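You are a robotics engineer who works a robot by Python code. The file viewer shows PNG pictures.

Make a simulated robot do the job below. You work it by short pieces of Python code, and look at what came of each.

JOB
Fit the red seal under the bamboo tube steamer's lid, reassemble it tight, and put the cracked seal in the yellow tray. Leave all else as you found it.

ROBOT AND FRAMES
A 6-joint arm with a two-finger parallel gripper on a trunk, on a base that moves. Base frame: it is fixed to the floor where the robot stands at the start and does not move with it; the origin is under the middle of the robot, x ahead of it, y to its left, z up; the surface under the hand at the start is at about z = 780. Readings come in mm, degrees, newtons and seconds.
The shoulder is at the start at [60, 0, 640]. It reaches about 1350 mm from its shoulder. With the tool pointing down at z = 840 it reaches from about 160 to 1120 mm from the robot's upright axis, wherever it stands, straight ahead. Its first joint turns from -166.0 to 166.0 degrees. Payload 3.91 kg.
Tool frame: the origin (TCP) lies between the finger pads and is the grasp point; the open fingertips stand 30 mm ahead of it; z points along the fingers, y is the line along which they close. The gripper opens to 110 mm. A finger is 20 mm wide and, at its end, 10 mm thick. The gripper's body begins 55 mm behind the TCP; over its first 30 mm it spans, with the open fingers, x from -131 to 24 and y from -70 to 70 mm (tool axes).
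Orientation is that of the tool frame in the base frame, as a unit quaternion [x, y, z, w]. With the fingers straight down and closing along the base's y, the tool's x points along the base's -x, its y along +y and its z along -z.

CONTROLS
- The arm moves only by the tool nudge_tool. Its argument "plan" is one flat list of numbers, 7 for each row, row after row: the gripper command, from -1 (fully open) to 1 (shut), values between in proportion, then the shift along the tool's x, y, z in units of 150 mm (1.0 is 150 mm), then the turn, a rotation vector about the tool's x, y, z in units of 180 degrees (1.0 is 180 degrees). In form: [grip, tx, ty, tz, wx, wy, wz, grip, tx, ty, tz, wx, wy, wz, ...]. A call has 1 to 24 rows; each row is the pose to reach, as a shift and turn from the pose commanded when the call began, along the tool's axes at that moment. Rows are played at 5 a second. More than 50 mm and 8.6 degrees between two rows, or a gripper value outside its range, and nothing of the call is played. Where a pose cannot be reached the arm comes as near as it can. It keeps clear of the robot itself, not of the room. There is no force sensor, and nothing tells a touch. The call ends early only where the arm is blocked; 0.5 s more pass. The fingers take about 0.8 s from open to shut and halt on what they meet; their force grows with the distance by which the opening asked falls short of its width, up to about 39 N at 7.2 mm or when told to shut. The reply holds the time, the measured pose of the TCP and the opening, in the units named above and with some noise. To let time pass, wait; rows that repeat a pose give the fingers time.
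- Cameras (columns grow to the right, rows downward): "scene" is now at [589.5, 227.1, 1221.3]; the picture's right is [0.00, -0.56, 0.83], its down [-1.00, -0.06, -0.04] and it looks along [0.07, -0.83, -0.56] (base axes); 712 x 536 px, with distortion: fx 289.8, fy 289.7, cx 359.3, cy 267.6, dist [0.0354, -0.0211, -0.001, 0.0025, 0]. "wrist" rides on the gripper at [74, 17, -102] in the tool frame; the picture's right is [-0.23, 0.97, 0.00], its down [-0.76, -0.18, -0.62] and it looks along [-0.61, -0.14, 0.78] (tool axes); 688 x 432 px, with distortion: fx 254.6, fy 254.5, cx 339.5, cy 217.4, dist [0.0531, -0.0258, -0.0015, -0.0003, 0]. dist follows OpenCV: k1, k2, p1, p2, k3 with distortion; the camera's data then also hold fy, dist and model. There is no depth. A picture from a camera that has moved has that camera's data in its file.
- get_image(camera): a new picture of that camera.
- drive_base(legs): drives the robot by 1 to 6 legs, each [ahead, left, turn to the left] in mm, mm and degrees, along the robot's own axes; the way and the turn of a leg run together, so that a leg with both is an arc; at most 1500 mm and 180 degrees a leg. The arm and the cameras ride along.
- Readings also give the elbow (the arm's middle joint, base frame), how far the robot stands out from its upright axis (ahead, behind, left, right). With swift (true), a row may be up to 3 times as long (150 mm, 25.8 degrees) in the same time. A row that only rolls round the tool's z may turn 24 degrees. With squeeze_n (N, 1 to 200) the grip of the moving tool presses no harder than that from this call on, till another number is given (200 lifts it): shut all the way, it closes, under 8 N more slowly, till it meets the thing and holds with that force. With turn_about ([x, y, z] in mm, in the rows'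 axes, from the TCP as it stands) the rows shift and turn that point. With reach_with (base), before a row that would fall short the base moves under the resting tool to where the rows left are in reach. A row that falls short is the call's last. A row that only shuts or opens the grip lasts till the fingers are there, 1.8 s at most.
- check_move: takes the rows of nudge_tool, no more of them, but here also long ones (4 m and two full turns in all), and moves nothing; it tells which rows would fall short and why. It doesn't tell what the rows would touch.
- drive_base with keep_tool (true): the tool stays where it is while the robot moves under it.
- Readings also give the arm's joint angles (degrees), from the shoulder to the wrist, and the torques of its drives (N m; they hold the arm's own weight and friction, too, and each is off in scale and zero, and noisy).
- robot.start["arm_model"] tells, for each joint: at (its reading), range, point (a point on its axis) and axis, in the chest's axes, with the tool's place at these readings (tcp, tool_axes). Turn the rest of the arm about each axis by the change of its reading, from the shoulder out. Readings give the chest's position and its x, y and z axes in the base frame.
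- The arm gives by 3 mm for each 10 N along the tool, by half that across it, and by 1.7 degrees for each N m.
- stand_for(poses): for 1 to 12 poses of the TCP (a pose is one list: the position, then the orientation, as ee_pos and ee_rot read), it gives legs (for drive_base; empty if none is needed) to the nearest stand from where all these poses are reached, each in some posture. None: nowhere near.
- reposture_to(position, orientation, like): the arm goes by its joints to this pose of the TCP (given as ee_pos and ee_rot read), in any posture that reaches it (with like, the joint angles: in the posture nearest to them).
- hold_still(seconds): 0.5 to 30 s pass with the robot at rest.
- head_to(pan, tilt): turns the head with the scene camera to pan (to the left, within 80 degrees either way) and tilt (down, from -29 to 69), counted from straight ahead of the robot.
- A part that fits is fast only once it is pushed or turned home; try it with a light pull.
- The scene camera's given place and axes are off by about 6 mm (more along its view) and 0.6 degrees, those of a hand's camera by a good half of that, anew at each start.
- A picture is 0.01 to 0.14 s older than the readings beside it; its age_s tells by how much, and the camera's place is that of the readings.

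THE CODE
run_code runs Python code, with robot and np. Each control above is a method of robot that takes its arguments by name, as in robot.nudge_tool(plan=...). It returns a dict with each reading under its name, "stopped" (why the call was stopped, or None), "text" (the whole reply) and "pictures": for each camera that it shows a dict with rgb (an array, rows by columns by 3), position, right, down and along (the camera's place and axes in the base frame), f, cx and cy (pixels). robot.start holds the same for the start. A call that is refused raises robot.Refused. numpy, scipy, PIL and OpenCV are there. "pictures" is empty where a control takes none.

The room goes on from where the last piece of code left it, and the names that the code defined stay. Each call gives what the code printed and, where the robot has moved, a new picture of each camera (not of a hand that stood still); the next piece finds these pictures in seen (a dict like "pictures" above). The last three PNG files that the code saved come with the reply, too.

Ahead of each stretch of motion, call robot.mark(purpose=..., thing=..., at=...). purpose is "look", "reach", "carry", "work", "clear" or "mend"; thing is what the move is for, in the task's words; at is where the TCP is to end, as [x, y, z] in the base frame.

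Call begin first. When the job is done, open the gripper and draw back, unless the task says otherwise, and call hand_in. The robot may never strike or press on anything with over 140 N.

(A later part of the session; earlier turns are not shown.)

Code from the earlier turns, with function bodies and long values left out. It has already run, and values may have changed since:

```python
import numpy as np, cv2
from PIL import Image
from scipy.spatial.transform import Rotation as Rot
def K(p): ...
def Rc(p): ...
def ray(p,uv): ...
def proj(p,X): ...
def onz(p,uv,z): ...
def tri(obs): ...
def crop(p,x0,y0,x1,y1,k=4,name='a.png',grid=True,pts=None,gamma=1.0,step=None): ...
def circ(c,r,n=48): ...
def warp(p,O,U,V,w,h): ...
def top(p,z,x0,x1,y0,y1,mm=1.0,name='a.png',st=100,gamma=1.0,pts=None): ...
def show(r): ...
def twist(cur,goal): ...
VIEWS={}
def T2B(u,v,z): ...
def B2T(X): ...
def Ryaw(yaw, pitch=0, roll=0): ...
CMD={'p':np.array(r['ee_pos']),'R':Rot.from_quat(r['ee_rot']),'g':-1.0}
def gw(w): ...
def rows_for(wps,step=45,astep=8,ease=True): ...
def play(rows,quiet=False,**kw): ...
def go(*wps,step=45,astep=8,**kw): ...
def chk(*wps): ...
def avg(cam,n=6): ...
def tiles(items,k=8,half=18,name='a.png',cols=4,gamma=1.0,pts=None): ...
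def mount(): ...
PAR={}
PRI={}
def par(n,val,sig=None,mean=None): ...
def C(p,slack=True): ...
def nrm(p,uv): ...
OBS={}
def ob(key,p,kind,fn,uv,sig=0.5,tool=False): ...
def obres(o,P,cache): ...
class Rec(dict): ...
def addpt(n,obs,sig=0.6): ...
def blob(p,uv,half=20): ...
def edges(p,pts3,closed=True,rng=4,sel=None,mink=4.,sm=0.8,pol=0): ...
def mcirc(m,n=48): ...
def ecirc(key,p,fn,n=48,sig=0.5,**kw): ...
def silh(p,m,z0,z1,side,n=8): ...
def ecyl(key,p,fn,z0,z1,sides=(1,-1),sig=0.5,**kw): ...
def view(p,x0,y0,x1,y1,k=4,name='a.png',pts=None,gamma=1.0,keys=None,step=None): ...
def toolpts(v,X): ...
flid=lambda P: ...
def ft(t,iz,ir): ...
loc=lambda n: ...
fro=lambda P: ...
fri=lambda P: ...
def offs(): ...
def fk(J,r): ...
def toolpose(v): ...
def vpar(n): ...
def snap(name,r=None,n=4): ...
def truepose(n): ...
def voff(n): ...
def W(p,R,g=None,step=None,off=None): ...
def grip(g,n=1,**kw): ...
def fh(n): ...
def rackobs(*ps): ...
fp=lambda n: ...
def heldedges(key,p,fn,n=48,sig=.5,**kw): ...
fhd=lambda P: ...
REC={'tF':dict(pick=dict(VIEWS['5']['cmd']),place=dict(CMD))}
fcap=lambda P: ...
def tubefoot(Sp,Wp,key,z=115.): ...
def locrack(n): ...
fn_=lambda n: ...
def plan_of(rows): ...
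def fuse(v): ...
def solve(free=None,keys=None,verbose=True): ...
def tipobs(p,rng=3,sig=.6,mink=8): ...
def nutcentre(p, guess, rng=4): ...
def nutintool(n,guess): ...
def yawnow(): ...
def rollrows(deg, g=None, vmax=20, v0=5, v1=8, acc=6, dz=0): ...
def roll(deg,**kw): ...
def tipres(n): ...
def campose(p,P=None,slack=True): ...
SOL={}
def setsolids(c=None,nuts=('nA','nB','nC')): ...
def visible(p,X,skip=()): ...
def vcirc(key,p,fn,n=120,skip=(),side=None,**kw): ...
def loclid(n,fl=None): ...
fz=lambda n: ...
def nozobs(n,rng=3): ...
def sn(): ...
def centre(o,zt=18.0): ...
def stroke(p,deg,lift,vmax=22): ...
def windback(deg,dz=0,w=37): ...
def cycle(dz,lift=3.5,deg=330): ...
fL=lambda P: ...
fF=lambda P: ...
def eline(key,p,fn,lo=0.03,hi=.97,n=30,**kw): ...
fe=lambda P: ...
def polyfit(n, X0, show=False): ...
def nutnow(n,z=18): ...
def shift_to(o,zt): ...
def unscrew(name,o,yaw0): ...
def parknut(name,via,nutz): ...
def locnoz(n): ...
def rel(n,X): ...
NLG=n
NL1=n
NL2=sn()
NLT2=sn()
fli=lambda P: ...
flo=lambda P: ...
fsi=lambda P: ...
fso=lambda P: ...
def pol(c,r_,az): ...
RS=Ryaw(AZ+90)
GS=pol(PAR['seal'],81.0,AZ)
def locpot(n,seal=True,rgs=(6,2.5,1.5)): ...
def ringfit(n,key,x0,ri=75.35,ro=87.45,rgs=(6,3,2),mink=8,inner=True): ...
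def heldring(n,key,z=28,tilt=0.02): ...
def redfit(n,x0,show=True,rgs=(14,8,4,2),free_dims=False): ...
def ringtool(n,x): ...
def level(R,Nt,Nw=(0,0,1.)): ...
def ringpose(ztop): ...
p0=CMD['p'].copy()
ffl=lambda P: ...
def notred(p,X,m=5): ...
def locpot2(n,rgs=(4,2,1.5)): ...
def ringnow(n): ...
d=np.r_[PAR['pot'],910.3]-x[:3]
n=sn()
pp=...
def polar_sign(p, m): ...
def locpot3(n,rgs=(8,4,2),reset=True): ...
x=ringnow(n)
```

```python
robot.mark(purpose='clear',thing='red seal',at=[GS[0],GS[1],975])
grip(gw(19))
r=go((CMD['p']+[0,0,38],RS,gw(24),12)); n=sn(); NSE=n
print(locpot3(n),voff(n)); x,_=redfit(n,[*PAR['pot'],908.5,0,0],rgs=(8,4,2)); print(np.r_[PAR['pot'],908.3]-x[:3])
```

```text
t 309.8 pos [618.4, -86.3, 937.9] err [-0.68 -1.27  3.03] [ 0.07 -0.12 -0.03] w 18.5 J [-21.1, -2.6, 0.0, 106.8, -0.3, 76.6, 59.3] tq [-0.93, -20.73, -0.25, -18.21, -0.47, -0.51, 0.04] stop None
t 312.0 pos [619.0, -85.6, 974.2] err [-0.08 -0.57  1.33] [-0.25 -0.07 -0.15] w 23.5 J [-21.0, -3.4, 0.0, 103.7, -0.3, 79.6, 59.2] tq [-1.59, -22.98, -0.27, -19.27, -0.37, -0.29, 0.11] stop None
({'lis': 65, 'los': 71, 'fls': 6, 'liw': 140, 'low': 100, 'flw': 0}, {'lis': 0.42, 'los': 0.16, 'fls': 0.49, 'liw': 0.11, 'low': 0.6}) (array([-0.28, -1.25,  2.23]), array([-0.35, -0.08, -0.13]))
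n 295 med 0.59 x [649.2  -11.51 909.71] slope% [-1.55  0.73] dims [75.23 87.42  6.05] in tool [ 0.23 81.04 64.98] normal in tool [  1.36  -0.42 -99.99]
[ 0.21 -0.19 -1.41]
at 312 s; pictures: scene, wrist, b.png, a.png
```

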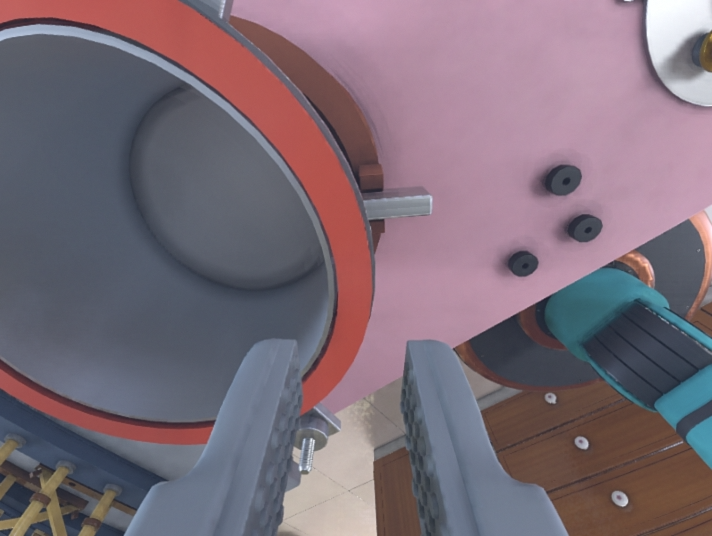

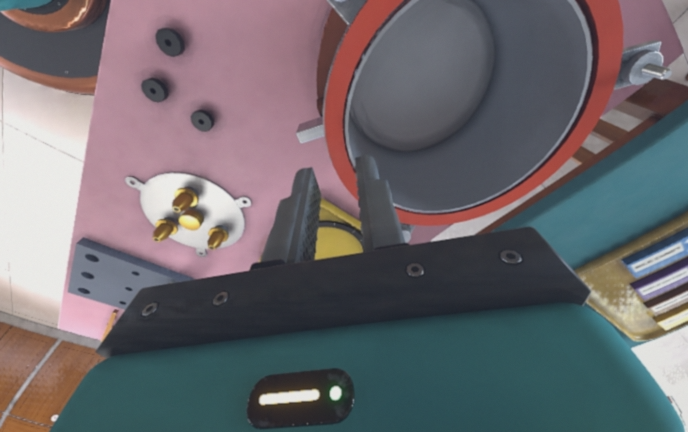

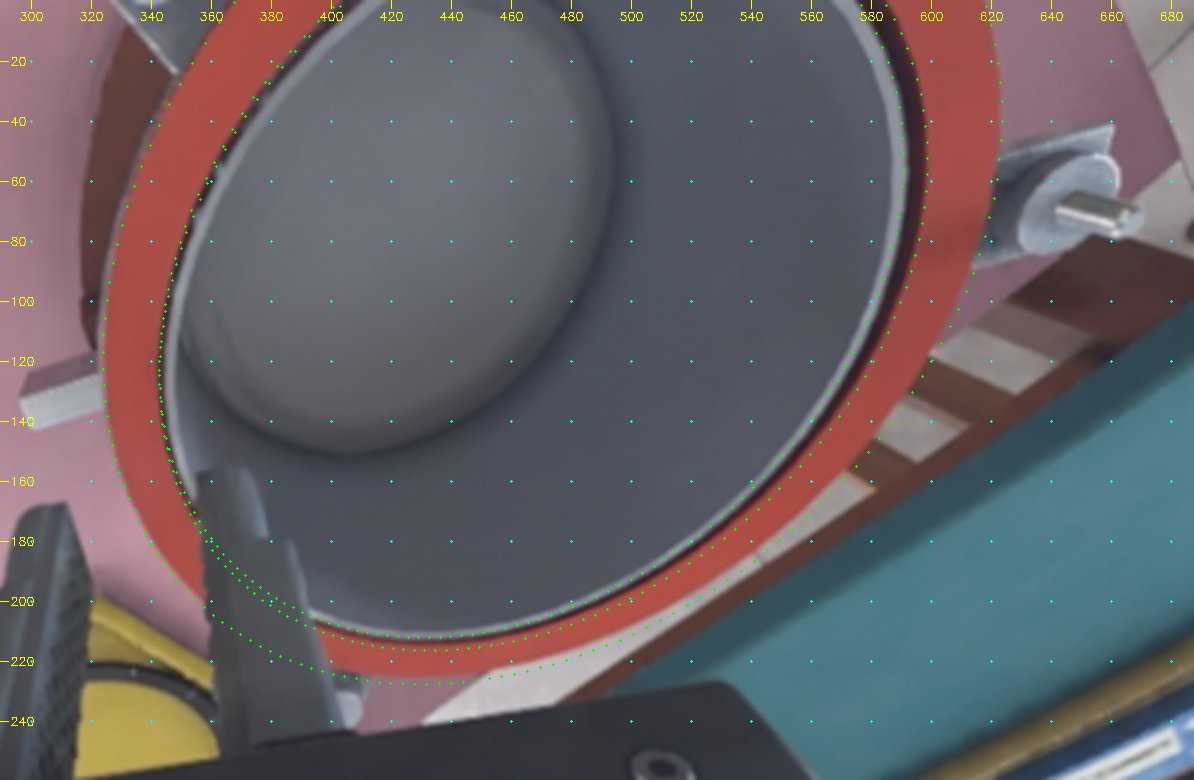

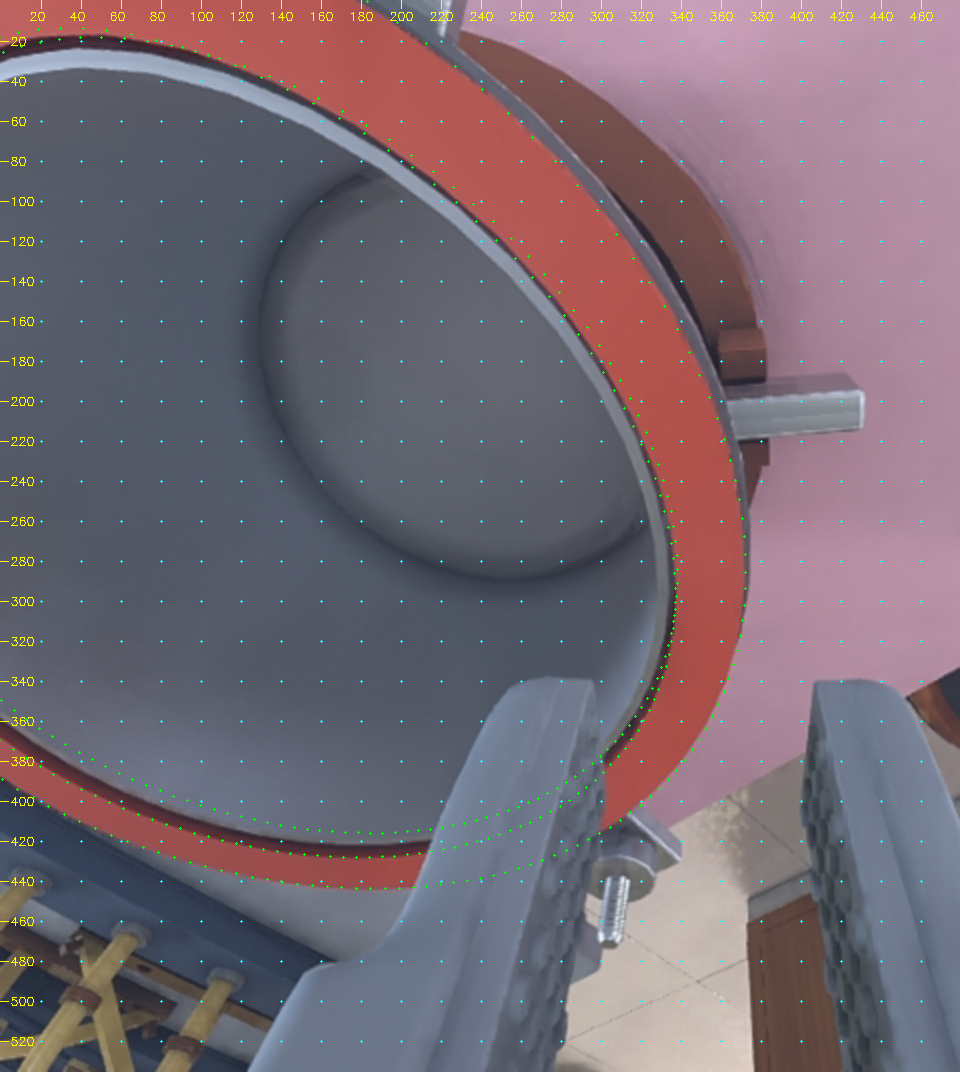

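```python
par('rs',[*PAR['pot'],908.4,0,0],[6,6,6,.08,.08]); fo=lambda P:[*P['rs'][:3],87.5,*P['rs'][3:]]; fi=lambda P:[*P['rs'][:3],75.25,*P['rs'][3:]]
for rg in(4,2.5,1.5):
    for c in('scene','wrist'):
        p=VIEWS[n][c]; q=dict(p); im=p['rgb'].astype(float); q['rgb']=np.repeat(np.clip(im[...,0]-im[...,1],0,255)[...,None]*1.5,3,2)
        vcirc('rso',q,fo,n=200,rng=rg,mink=20,side=-1,pol=-polar_sign(p,fo(PAR))); vcirc('rsi',q,fi,n=200,rng=rg,mink=20,pol=polar_sign(p,fi(PAR)))
    solve(free=lambda m:m=='rs',verbose=False)
print(PAR['rs'][:3],PAR['rs'][3:]*100,'pot',PAR['pot'],'old seal top',PAR['seal'][2],{k[0]+k[2][0]:round(float(np.median(np.abs(obres(o,PAR,{})))),2) for k,o in OBS.items() if k[1]==n})
pp=np.vstack([mcirc(fo(PAR),160),mcirc(fi(PAR),160)]+[circ([*PAR[k][:2],908.4],9,24) for k in('nA','nB','nC')]+[np.r_[PAR[k][:2],923][None] for k in('nA','nB','nC')])
view(VIEWS[n]['wrist'],290,0,688,260,3,'b.png',pts=pp,keys=lambda k:False);view(VIEWS[n]['scene'],0,0,480,536,2,'a.png',pts=pp,keys=lambda k:False)
```

```text
[648.98 -11.29 908.22] [-0.14 -0.25] pot [649.42 -11.7 ] old seal top 908.1399317882548 {'lis': 0.42, 'los': 0.16, 'fls': 0.49, 'liw': 0.11, 'low': 0.6, 'rsos': 0.13, 'rsis': 0.22, 'rsow': 0.17, 'rsiw': 0.12}
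at 312 s; pictures: b.png, a.png
```

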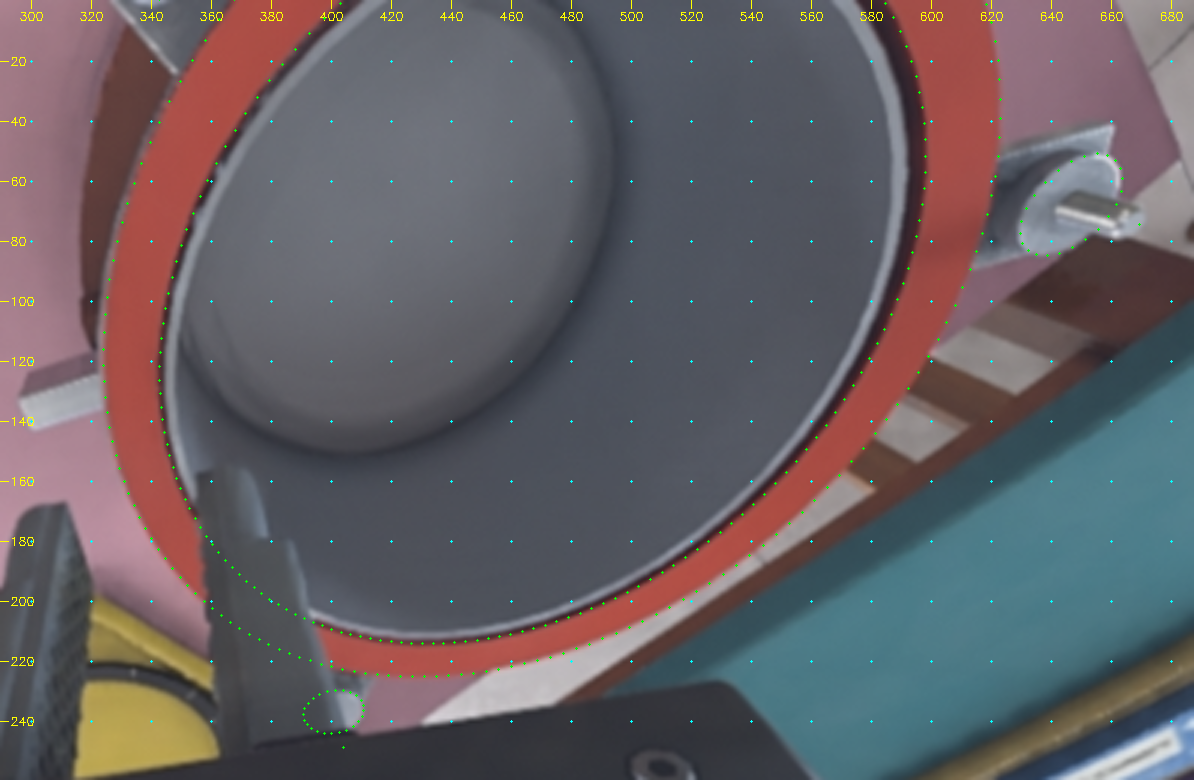

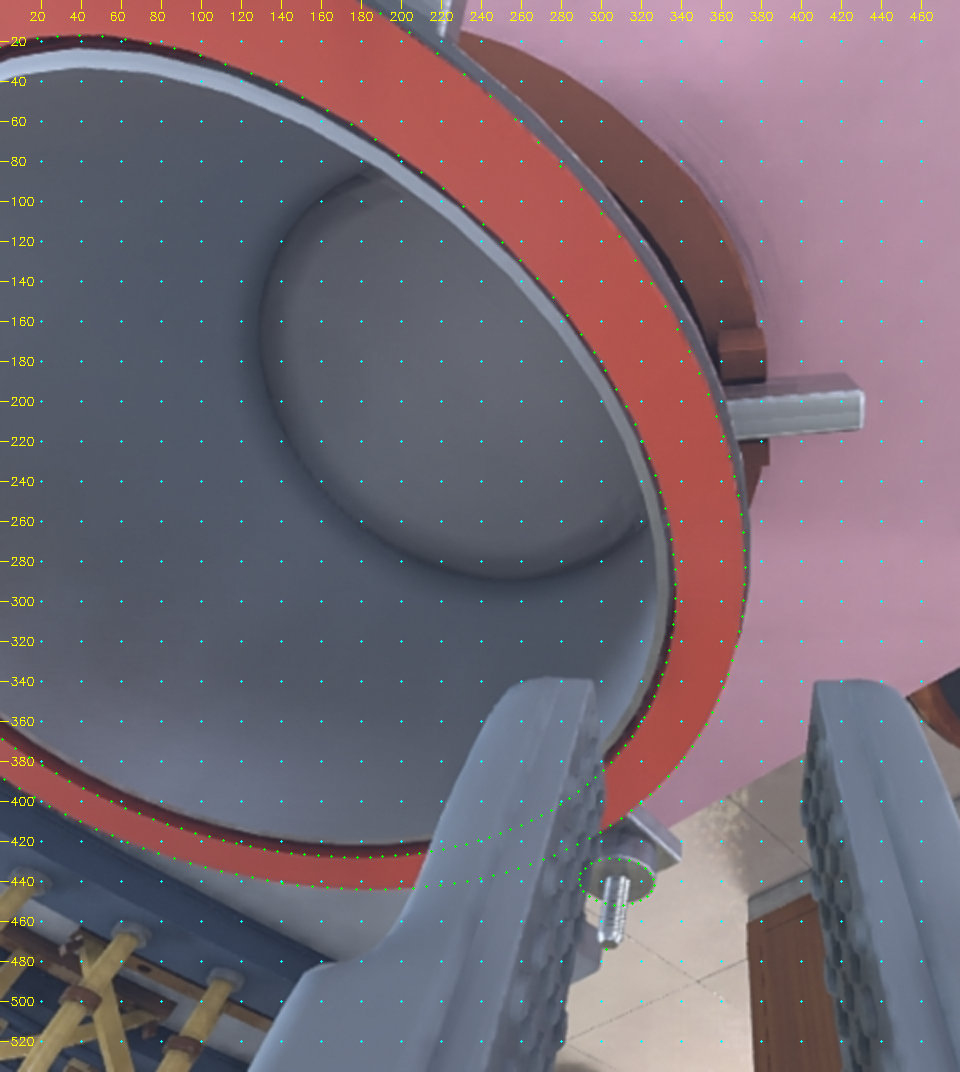

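```python
L0=PAR['lid'][:3].copy()
LF={k:PAR[k]-L0 for k in('zF','zL','zR')}; LF['cap']=PAR['cap'][:3]-L0; LF['rim']=np.zeros(3)
for k in('nA','nB','nC'): LF['e'+k]=np.r_[PAR[k][:2]-L0[:2],0]
print({k:(np.round(np.linalg.norm(v[:2]),2),np.round(np.degrees(np.arctan2(v[1],v[0])),2),np.round(v[2],2)) for k,v in LF.items()})
def lidT(x):
    Rz=Rot.from_rotvec(np.radians([x[4],x[5],0]))*Rot.from_euler('z',x[3],degrees=True); return np.array(x[:3]),Rz
def lidcirc(key,f,r_):
    def fn(P):
        t,R=lidT(P[key]); N=R.apply([0,0,1]); return [*(t+R.apply(LF[f])),r_,N[0]/N[2],N[1]/N[2]]
    return fn
def lidsolids(key):
    SOL.clear(); t,R=lidT(PAR[key])
    for k in('zF','zL','zR'):
        X=t+R.apply(LF[k]); SOL[k+'f']=[*X[:2],t[2]+1,t[2]+18,19]; SOL[k+'c']=[*X[:2],t[2]+16,t[2]+50,13]
    X=t+R.apply(LF['cap']); SOL['cap']=[*X[:2],t[2]+1,t[2]+21.5,19.5]
def lidfit(n,key,x0,sig=(3,3,3,2,.3,.3),rgs=(8,4,2),ears=True,show=False):
    par(key,x0,sig)
    for rg in rgs:
        lidsolids(key)
        for c in('scene','wrist'):
            p=VIEWS[n][c]; k=1.5 if c=='scene' else 1
            for z in('zF','zL','zR'):
                f=lidcirc(key,z,4.48); vcirc(key+z,p,f,n=24,skip=(z+'c',),rng=min(rg*k,7),mink=20,sig=.4,pol=polar_sign2(p,f(PAR)))
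            vcirc(key+'rim',p,lidcirc(key,'rim',88.8),n=160,rng=rg*k,mink=10,side=-1,sig=.6)
            vcirc(key+'cap',p,lidcirc(key,'cap',17.8),n=48,skip=('cap',),rng=rg*k,mink=15,side=-1,sig=.6)
            if ears and rg<5:
                for e in('enA','enB','enC'):
                    f=lidcirc(key,e,10.6); m=f(PAR); X=mcirc(m,48); out=(X[:,:2]-PAR[key][:2]); far_=np.linalg.norm(out,axis=1)>100
                    o=C(p)['position']; ok=visible(p,X)&far_&(((X[:,:2]-np.array(m[:2]))*(o[:2]-X[:,:2])).sum(1)<0)
                    ecirc(key+e,p,f,n=48,rng=rg,mink=8,sig=.5,sel=lambda i,u:ok[i])
        solve(free=lambda m:m==key,verbose=False)
    res={k[0][len(key):]+k[2][0]:round(float(np.median(np.abs(obres(o,PAR,{})))),2) for k,o in OBS.items() if k[1]==n and k[0].startswith(key)}
    for k in [k for k in OBS if k[1]==n and k[0].startswith(key)]: del OBS[k]
    pp=np.vstack([mcirc(lidcirc(key,f,r_)(PAR),m) for f,r_,m in(('rim',88.8,120),('cap',17.8,40),('zF',4.48,16),('zL',4.48,16),('zR',4.48,16),('enA',10.6,24),('enB',10.6,24),('enC',10.6,24),('enA',3.7,12),('enB',3.7,12),('enC',3.7,12))])
    if show: view(VIEWS[n]['wrist'],110,0,570,290,3,'b.png',pts=pp,keys=lambda k:False);view(VIEWS[n]['scene'],0,0,712,536,2,'a.png',pts=pp,keys=lambda k:False,step=50)
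    print('lid',PAR[key],res); return PAR[key].copy()
def polar_sign2(p,m):
    X=mcirc(m,24); a_,b_,cc,c0_=proj(C(p),np.array([X[-1],X[1],X[0],m[:3]]))
    if not np.isfinite([a_,b_,cc,c0_]).all(): return 1
    tt=b_-a_; return np.sign(np.array([tt[1],-tt[0]])@(cc-c0_))
t,R=truepose(NLT2); xl=lidfit(NLT2,'lidA',[645.5,-435.5,703.4,0,0,0])
capT=lidT(xl)[0]+lidT(xl)[1].apply(LF['cap']); RL2=Ryaw(72.5+xl[3])
GT=np.r_[capT[:2]+RL2.apply([1.,0,0])[:2],capT[2]+15.5]; print(GT)
robot.mark(purpose='reach',thing='steamer lid, by its brass cap',at=list(GT))
off=[np.array([-0.5,0,2.2]),np.zeros(3)]
r=go(W([625,-200,975],Ryaw(5),gw(36),36,off=off),W([GT[0],GT[1]+20,860],Ryaw(62),gw(42),40,off=off),W(GT+[0,0,55],RL2,gw(42),20,off=off),W(GT+[0,0,42],RL2,gw(42),8,off=off))
n=sn(); xl=lidfit(n,'lidB',xl,show=True); capT=lidT(xl)[0]+lidT(xl)[1].apply(LF['cap']); print(rel(n,capT),voff(n))
```

```text
{'zF': (np.float64(51.98), np.float64(12.23), np.float64(47.72)), 'zL': (np.float64(52.31), np.float64(132.84), np.float64(48.35)), 'zR': (np.float64(52.08), np.float64(-107.49), np.float64(48.47)), 'cap': (np.float64(0.13), np.float64(-47.98), np.float64(20.49)), 'rim': (np.float64(0.0), np.float64(0.0), np.float64(0.0)), 'enA': (np.float64(103.62), np.float64(-167.42), np.float64(0.0)), 'enB': (np.float64(103.61), np.float64(72.5), np.float64(0.0)), 'enC': (np.float64(103.62), np.float64(-47.38), np.float64(0.0))}
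lid [ 644.8  -432.65  703.3     0.16    0.23   -0.11] {'zFs': 0.77, 'zLs': 0.73, 'zRs': 1.03, 'rims': 0.91, 'caps': 0.97, 'zRw': 0.33, 'rimw': 0.3, 'capw': 0.39, 'enAs': 0.33, 'enCs': 0.15, 'enAw': 0.85, 'enCw': 0.83}
[ 644.55 -433.78  739.29]
t 316.0 pos [645.8, -435.3, 780.6] err [ 0.75 -1.52  1.51] [-0.07  0.09 -0.06] w 42.7 J [17.5, -6.2, 0.0, 127.7, 0.0, 58.3, -74.1] tq [-1.6, -18.29, -0.18, -17.3, -0.21, -0.3, 0.1] stop None
lid [ 645.48 -433.54  703.13    0.05    0.16   -0.03] {'zFs': 0.73, 'zLs': 0.31, 'zRs': 1.56, 'rims': 0.88, 'caps': 0.89, 'zRw': 0.31, 'rimw': 0.41, 'capw': 0.34, 'enAs': 0.31, 'enCs': 0.15, 'enAw': 0.8, 'enCw': 0.85}
[-0.8   0.62 57.  ] (array([ 0.91, -0.82,  1.52]), array([-0.04,  0.06,  0.03]))
at 316 s; pictures: scene, wrist, b.png, a.png
```

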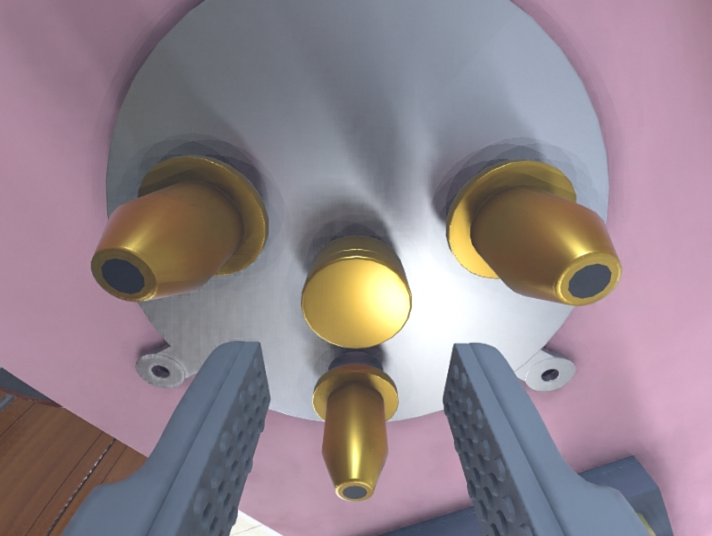

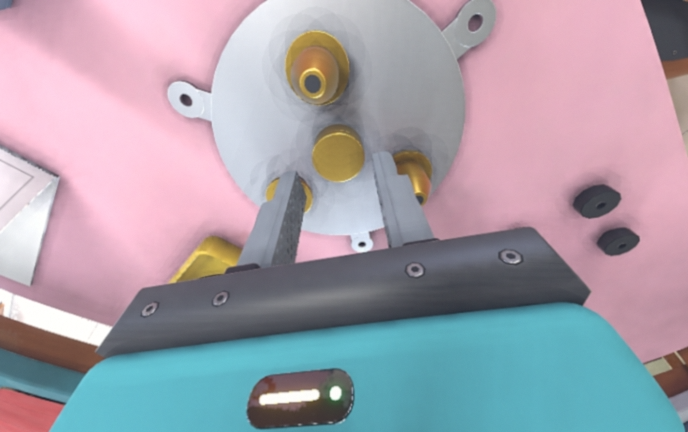

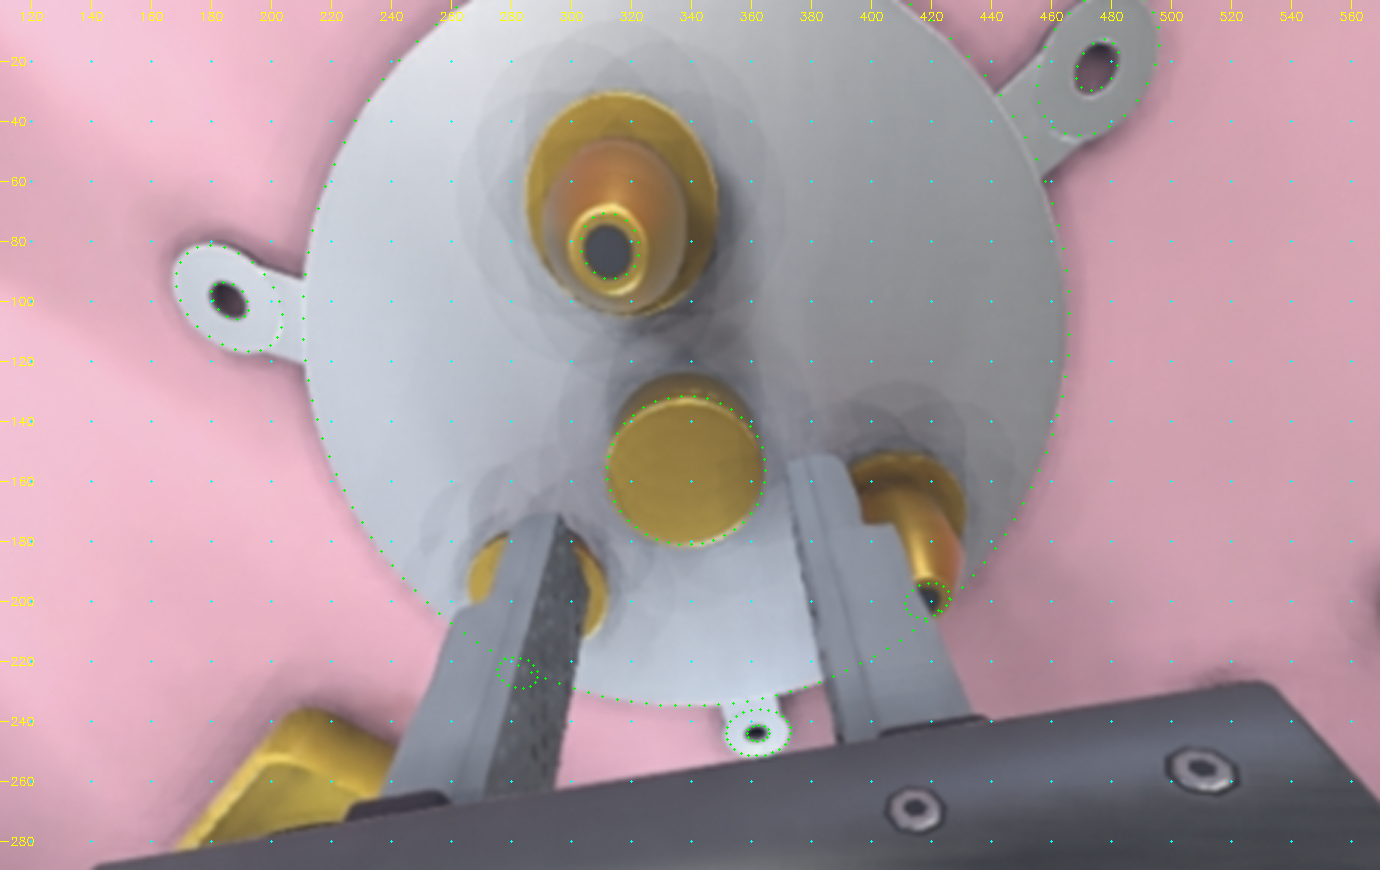

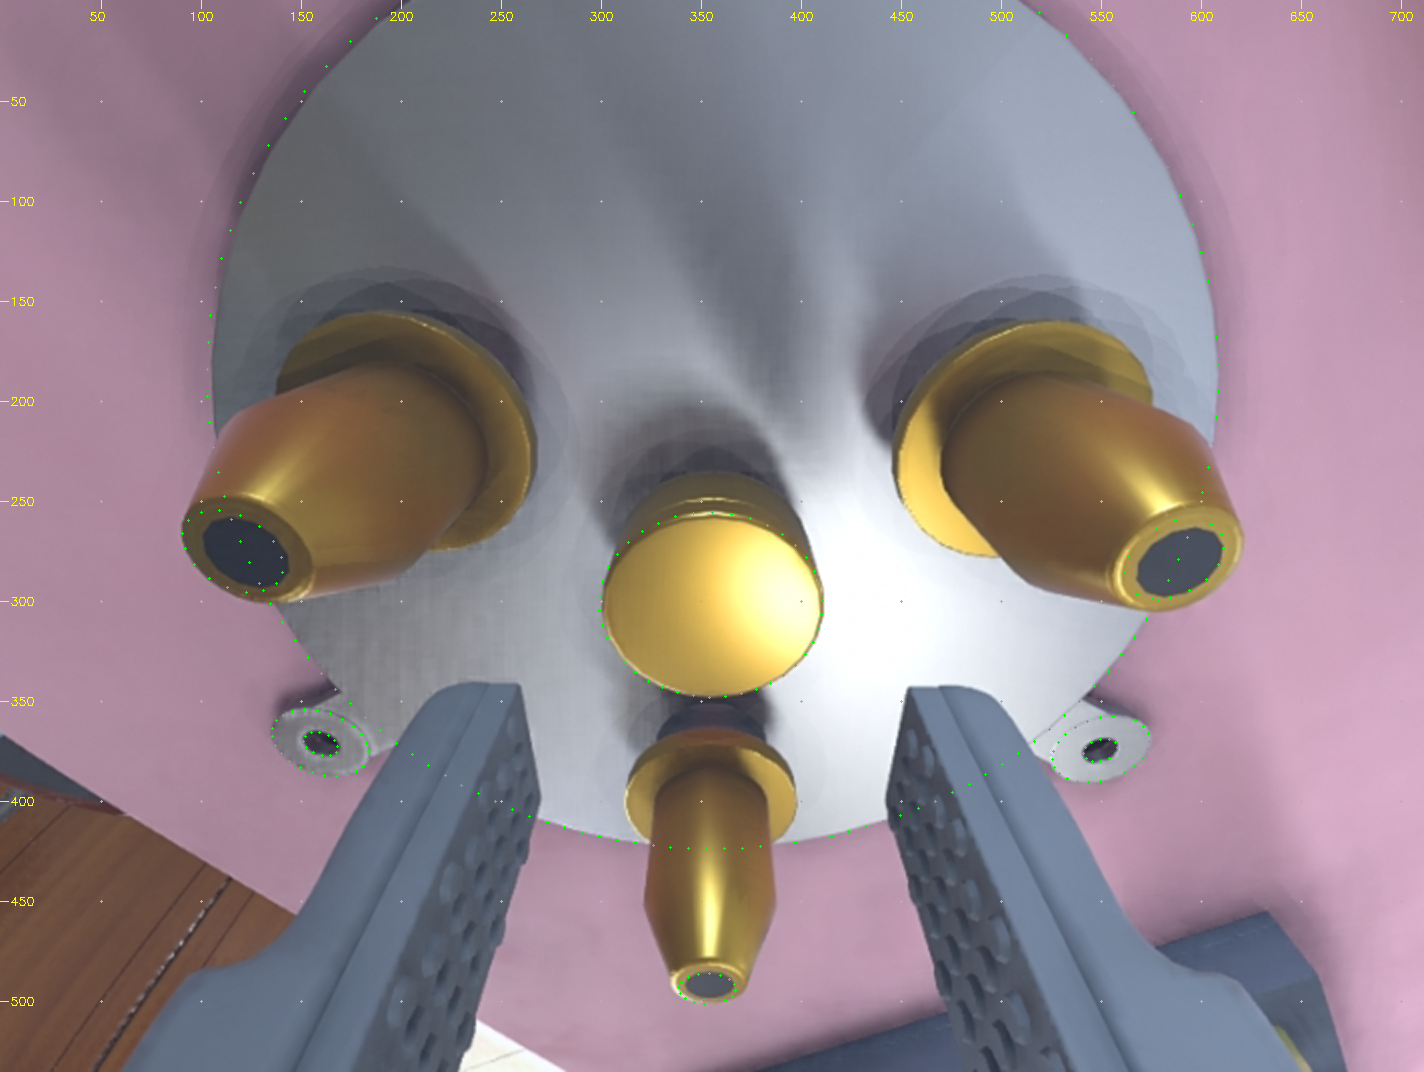

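```python
e=rel(n,capT)
r=go((CMD['p']+CMD['R'].apply([e[0]+1.,e[1],e[2]-32]),None,gw(42),10),(CMD['p']+CMD['R'].apply([e[0]+1.,e[1],e[2]-16]),None,gw(42),7))
n=sn(); xl=lidfit(n,'lidC',xl); capT=lidT(xl)[0]+lidT(xl)[1].apply(LF['cap']); e=rel(n,capT); print(e)
assert abs(e[1])<2 and abs(e[0]+1)<2.5
r=grip(1.0,squeeze_n=200)
robot.mark(purpose='carry',thing='steamer lid',at=[649,-12.5,949])
p0=CMD['p'].copy(); pk=REC['lid']['pick']; print(pk['p'])
r=go((p0+[0,0,25],None,None,10),(p0+[0,5,120],None,None,30),([650,-270,985],pk['R'],None,36),(pk['p']+[-1,-30,52],pk['R'],None,30),(pk['p']+[0,0,44],pk['R'],None,14),(pk['p']+[0,0,26],pk['R'],None,7))
n=sn(); print(voff(n),voff(NL2))
Image.fromarray(np.vstack([cv2.resize(VIEWS[m]['wrist']['rgb'][0:170,100:580],None,fx=3,fy=3,interpolation=cv2.INTER_CUBIC) for m in(NL2,n)])).save('a.png')
```

```text
t 317.6 pos [642.7, -432.8, 739.1] err [-1.71  0.99  1.01] [ 0.02  0.16 -0.06] w 42.7 J [17.4, -4.2, 0.0, 130.7, 0.0, 53.4, -74.0] tq [-1.48, -18.7, -0.34, -16.4, -0.19, -0.31, 0.11] stop None
lid [ 645.63 -432.7   703.06   -0.24    0.38   -0.09] {'rims': 0.49, 'caps': 0.28, 'zRw': 0.35, 'rimw': 0.35, 'capw': 0.33, 'enCs': 0.14, 'enAw': 0.6, 'enCw': 1.05}
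[-0.95 -2.92 15.79]
Traceback (most recent call last):
  File "code84", line 5, in <module>
    assert abs(e[1])<2 and abs(e[0]+1)<2.5
           ^^^^^^^^^^^^^^^^^^^^^^^^^^^^^^^
AssertionError
at 318 s; pictures: scene, wrist
```

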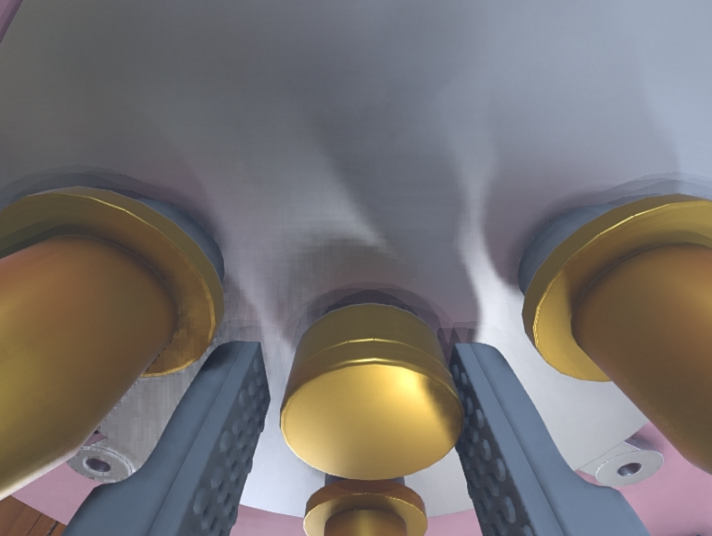

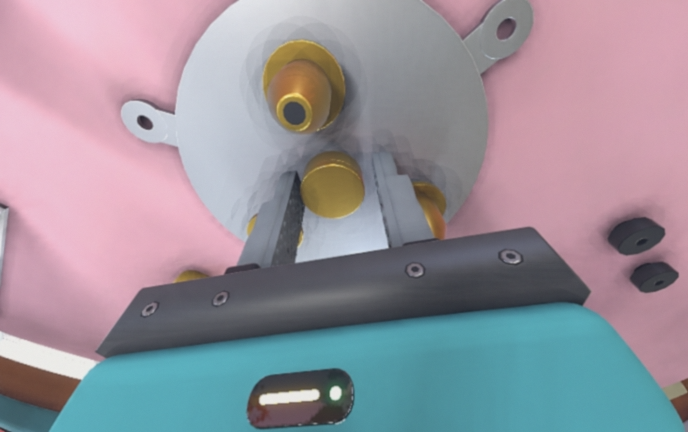

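```python
play([(CMD['p']+CMD['R'].apply([0,-1.9,0]),CMD['R'],gw(39)),(CMD['p']+CMD['R'].apply([0,-1.9,0]),CMD['R'],1.0)],squeeze_n=200)
robot.mark(purpose='carry',thing='steamer lid',at=[649,-12.5,949])
p0=CMD['p'].copy(); pk=REC['lid']['pick']; print(pk['p'])
r=go((p0+[0,0,25],None,None,10),(p0+[0,5,120],None,None,30),([650,-270,985],pk['R'],None,36),(pk['p']+[-1,-30,52],pk['R'],None,30),(pk['p']+[0,0,44],pk['R'],None,14),(pk['p']+[0,0,26],pk['R'],None,7))
n=sn(); print(voff(n),voff(NL2))
Image.fromarray(np.vstack([cv2.resize(VIEWS[m]['wrist']['rgb'][0:170,100:580],None,fx=3,fy=3,interpolation=cv2.INTER_CUBIC) for m in(NL2,n)])).save('a.png')
```

```text
t 318.2 pos [645.6, -435.6, 740.1] err [-0.62 -1.24  2.01] [ 0.02  0.16 -0.06] w 34.8 J [17.6, -4.0, 0.0, 130.5, 0.0, 53.5, -74.3] tq [-0.83, -18.57, -0.32, -17.65, -0.44, -0.51, 0.12] stop None
[649.72 -12.01 945.47]
t 323.9 pos [649.0, -11.6, 978.1] err [-0.72  0.41  2.41] [-0.1   0.16  0.13] w 34.8 J [-24.6, 3.3, 0.0, 96.0, 0.0, 80.7, -32.0] tq [-0.57, -33.36, -0.28, -22.02, -0.23, -0.33, 0.06] stop None
t 324.7 pos [649.3, -13.4, 973.5] err [-0.42 -1.39  2.03] [-0.1   0.16  0.13] w 34.8 J [-24.6, 3.1, 0.0, 96.6, 0.0, 80.2, -32.0] tq [-1.01, -32.97, -0.3, -22.32, -0.11, -0.39, 0.05] stop None
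(array([-0.62, -0.8 ,  2.7 ]), array([-0.06,  0.09,  0.24])) (array([-1.09, -0.37,  2.66]), array([ 0.04, -0.07,  0.15]))
at 325 s; pictures: scene, wrist, a.png
```

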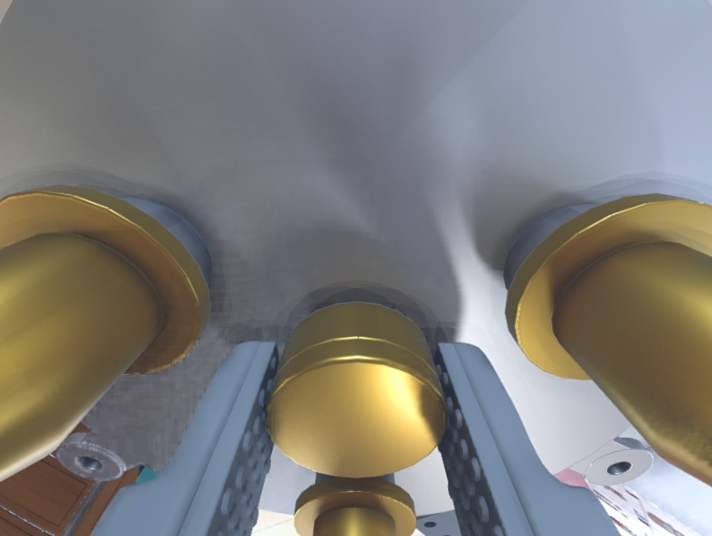

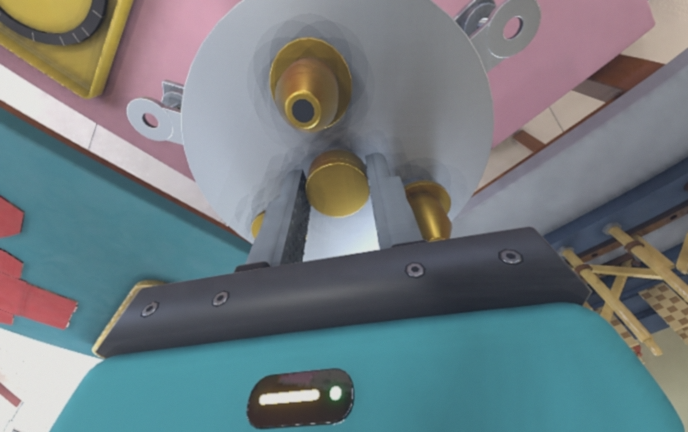

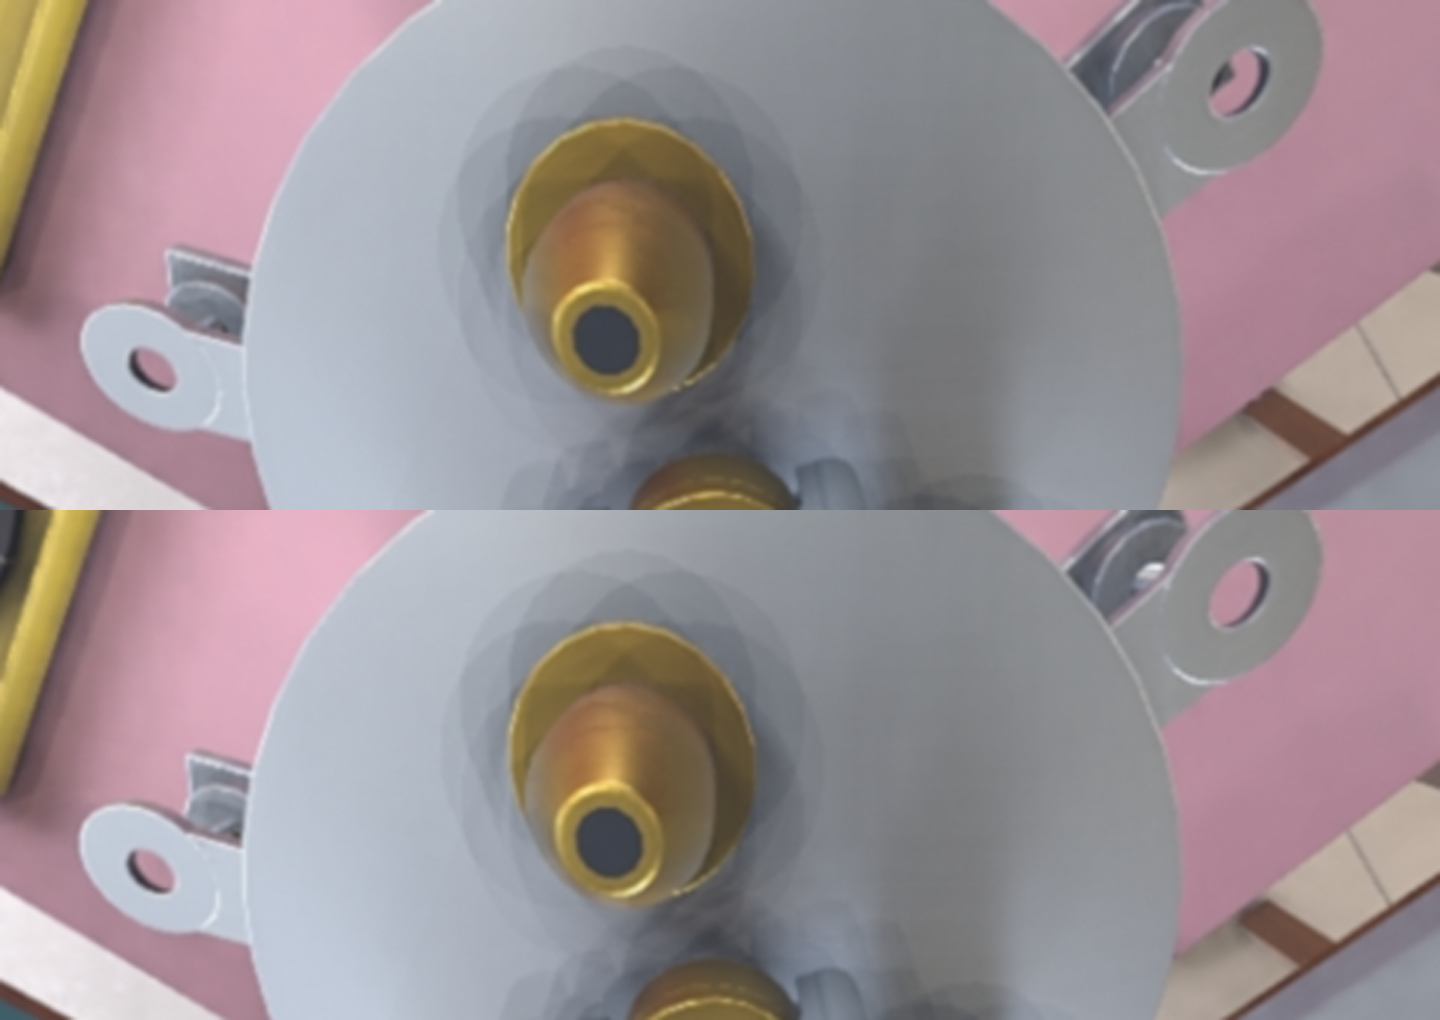

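```python
import inspect
print(NLG,NL1,NL2,n)
for k in (NLG,NL1,NL2,n):
    t,R=truepose(k); print(k,t,np.degrees((R*Ryaw(72.5).inv()).as_rotvec()),VIEWS[k]['cmd']['p'],voff(k))
view(VIEWS[n]['wrist'],0,0,688,432,2,'a.png',keys=lambda k:False,step=50)
view(VIEWS[NL2]['wrist'],0,0,688,432,2,'b.png',keys=lambda k:False,step=50)
view(VIEWS[n]['scene'],0,0,712,536,2,'c.png',keys=lambda k:False,step=50)
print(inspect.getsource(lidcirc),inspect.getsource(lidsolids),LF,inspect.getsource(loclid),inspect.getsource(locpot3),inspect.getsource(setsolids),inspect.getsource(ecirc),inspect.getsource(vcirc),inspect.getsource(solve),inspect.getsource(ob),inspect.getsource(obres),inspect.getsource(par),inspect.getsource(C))
```

```text
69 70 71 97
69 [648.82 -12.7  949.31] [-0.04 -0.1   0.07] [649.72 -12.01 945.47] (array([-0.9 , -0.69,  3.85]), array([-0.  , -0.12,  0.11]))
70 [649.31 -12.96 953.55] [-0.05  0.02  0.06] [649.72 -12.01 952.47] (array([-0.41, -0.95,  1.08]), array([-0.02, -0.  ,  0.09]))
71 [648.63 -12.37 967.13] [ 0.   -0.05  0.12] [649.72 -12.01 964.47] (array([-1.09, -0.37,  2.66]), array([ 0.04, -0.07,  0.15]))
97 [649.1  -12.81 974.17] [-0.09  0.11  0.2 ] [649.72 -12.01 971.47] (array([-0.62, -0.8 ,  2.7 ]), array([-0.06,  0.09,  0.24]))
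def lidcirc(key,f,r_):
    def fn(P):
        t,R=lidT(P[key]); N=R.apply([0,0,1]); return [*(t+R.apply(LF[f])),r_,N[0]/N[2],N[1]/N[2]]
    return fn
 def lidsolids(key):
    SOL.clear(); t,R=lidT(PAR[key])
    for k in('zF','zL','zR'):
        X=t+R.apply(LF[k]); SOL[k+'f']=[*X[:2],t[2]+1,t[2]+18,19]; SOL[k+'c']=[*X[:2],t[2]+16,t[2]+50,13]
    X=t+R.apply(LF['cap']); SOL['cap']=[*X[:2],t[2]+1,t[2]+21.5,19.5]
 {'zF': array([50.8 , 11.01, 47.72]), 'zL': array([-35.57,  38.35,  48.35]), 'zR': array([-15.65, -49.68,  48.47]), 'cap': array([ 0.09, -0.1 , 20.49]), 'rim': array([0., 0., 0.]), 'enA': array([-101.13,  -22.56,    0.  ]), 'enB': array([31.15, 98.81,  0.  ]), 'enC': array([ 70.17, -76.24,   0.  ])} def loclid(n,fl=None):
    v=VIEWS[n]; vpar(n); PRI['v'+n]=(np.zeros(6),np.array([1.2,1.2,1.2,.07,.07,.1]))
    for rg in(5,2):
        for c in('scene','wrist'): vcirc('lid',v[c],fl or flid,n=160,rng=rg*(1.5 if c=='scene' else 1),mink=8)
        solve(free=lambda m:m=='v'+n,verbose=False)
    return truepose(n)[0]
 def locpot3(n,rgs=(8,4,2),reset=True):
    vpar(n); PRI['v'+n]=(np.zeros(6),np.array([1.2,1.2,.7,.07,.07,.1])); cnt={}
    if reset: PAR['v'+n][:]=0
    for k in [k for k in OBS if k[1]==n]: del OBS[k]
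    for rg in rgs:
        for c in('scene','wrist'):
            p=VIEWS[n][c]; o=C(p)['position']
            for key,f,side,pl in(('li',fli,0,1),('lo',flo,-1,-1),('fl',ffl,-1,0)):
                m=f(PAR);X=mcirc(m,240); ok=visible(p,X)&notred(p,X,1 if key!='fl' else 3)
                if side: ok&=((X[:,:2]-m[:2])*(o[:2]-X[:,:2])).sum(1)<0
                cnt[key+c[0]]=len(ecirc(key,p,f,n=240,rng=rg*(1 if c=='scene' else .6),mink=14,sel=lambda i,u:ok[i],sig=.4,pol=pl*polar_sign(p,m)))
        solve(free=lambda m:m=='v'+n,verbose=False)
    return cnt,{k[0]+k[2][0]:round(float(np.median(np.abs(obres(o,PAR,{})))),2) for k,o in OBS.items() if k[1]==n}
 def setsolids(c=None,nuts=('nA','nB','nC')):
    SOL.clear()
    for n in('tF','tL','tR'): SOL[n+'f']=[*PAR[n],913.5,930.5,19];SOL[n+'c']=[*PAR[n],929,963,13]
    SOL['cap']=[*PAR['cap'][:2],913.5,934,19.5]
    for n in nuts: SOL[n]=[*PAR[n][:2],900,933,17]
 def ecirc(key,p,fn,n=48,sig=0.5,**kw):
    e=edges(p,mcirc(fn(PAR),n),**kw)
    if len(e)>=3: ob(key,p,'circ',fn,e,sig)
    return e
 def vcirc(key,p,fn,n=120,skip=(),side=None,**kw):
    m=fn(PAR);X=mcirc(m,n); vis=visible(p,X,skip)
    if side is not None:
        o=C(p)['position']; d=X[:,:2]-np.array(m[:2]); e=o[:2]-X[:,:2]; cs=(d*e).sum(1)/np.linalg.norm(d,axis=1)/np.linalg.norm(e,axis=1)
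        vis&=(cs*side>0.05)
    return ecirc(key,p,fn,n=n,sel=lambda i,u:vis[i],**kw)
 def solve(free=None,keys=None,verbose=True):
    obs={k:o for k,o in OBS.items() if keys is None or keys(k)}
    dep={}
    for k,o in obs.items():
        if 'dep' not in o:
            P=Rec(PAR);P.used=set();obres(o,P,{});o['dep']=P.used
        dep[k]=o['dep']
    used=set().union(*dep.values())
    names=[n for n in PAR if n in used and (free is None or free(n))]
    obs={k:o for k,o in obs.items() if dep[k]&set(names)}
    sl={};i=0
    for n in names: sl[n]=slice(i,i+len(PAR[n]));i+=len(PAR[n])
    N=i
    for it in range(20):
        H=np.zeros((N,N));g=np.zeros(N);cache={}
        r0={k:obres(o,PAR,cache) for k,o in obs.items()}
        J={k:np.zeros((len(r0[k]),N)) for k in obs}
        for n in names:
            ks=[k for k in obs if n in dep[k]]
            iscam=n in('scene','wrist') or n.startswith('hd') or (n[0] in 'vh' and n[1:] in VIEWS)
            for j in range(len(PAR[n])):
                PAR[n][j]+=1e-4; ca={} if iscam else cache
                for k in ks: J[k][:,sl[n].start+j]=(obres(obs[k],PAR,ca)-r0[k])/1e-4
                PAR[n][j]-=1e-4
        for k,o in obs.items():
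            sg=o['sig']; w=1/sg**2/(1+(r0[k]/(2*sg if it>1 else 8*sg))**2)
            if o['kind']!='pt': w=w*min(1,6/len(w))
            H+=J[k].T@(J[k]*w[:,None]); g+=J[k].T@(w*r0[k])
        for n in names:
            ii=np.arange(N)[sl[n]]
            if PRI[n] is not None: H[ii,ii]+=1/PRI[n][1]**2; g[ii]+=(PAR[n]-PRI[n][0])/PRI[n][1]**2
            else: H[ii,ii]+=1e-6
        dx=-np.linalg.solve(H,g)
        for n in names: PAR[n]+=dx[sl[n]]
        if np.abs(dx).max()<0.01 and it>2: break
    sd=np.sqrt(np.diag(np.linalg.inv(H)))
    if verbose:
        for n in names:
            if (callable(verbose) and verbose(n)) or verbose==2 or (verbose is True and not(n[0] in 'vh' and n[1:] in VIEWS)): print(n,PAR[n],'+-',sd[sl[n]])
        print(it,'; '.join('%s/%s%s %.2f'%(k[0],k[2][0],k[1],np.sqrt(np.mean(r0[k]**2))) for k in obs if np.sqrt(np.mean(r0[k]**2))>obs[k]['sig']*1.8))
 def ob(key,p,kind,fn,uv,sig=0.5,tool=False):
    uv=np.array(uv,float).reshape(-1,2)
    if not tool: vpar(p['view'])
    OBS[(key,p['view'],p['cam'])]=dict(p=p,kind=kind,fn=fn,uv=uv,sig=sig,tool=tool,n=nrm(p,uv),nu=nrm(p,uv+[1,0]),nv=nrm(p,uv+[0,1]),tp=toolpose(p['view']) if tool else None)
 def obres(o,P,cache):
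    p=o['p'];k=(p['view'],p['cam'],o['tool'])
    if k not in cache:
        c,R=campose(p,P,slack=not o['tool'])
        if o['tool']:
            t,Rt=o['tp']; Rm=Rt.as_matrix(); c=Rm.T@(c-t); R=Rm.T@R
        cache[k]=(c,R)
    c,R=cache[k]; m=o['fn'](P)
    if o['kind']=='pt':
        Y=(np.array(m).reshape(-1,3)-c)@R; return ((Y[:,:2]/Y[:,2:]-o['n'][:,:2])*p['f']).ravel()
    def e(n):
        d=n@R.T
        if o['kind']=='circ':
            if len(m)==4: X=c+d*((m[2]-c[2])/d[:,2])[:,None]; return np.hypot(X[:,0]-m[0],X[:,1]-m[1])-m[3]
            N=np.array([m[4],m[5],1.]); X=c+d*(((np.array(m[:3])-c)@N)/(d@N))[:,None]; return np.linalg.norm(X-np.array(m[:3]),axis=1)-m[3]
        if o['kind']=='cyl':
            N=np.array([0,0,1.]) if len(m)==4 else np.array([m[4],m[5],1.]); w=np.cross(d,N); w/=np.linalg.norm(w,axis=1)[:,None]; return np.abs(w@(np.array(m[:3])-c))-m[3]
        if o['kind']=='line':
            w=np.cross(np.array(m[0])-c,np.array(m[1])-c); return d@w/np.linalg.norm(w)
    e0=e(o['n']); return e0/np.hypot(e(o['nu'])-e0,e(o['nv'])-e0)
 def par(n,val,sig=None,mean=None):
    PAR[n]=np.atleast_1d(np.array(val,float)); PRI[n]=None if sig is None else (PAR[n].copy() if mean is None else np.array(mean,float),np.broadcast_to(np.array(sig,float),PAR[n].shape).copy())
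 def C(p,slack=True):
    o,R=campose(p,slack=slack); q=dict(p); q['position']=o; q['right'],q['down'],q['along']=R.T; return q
at 325 s; pictures: a.png, b.png, c.png
```

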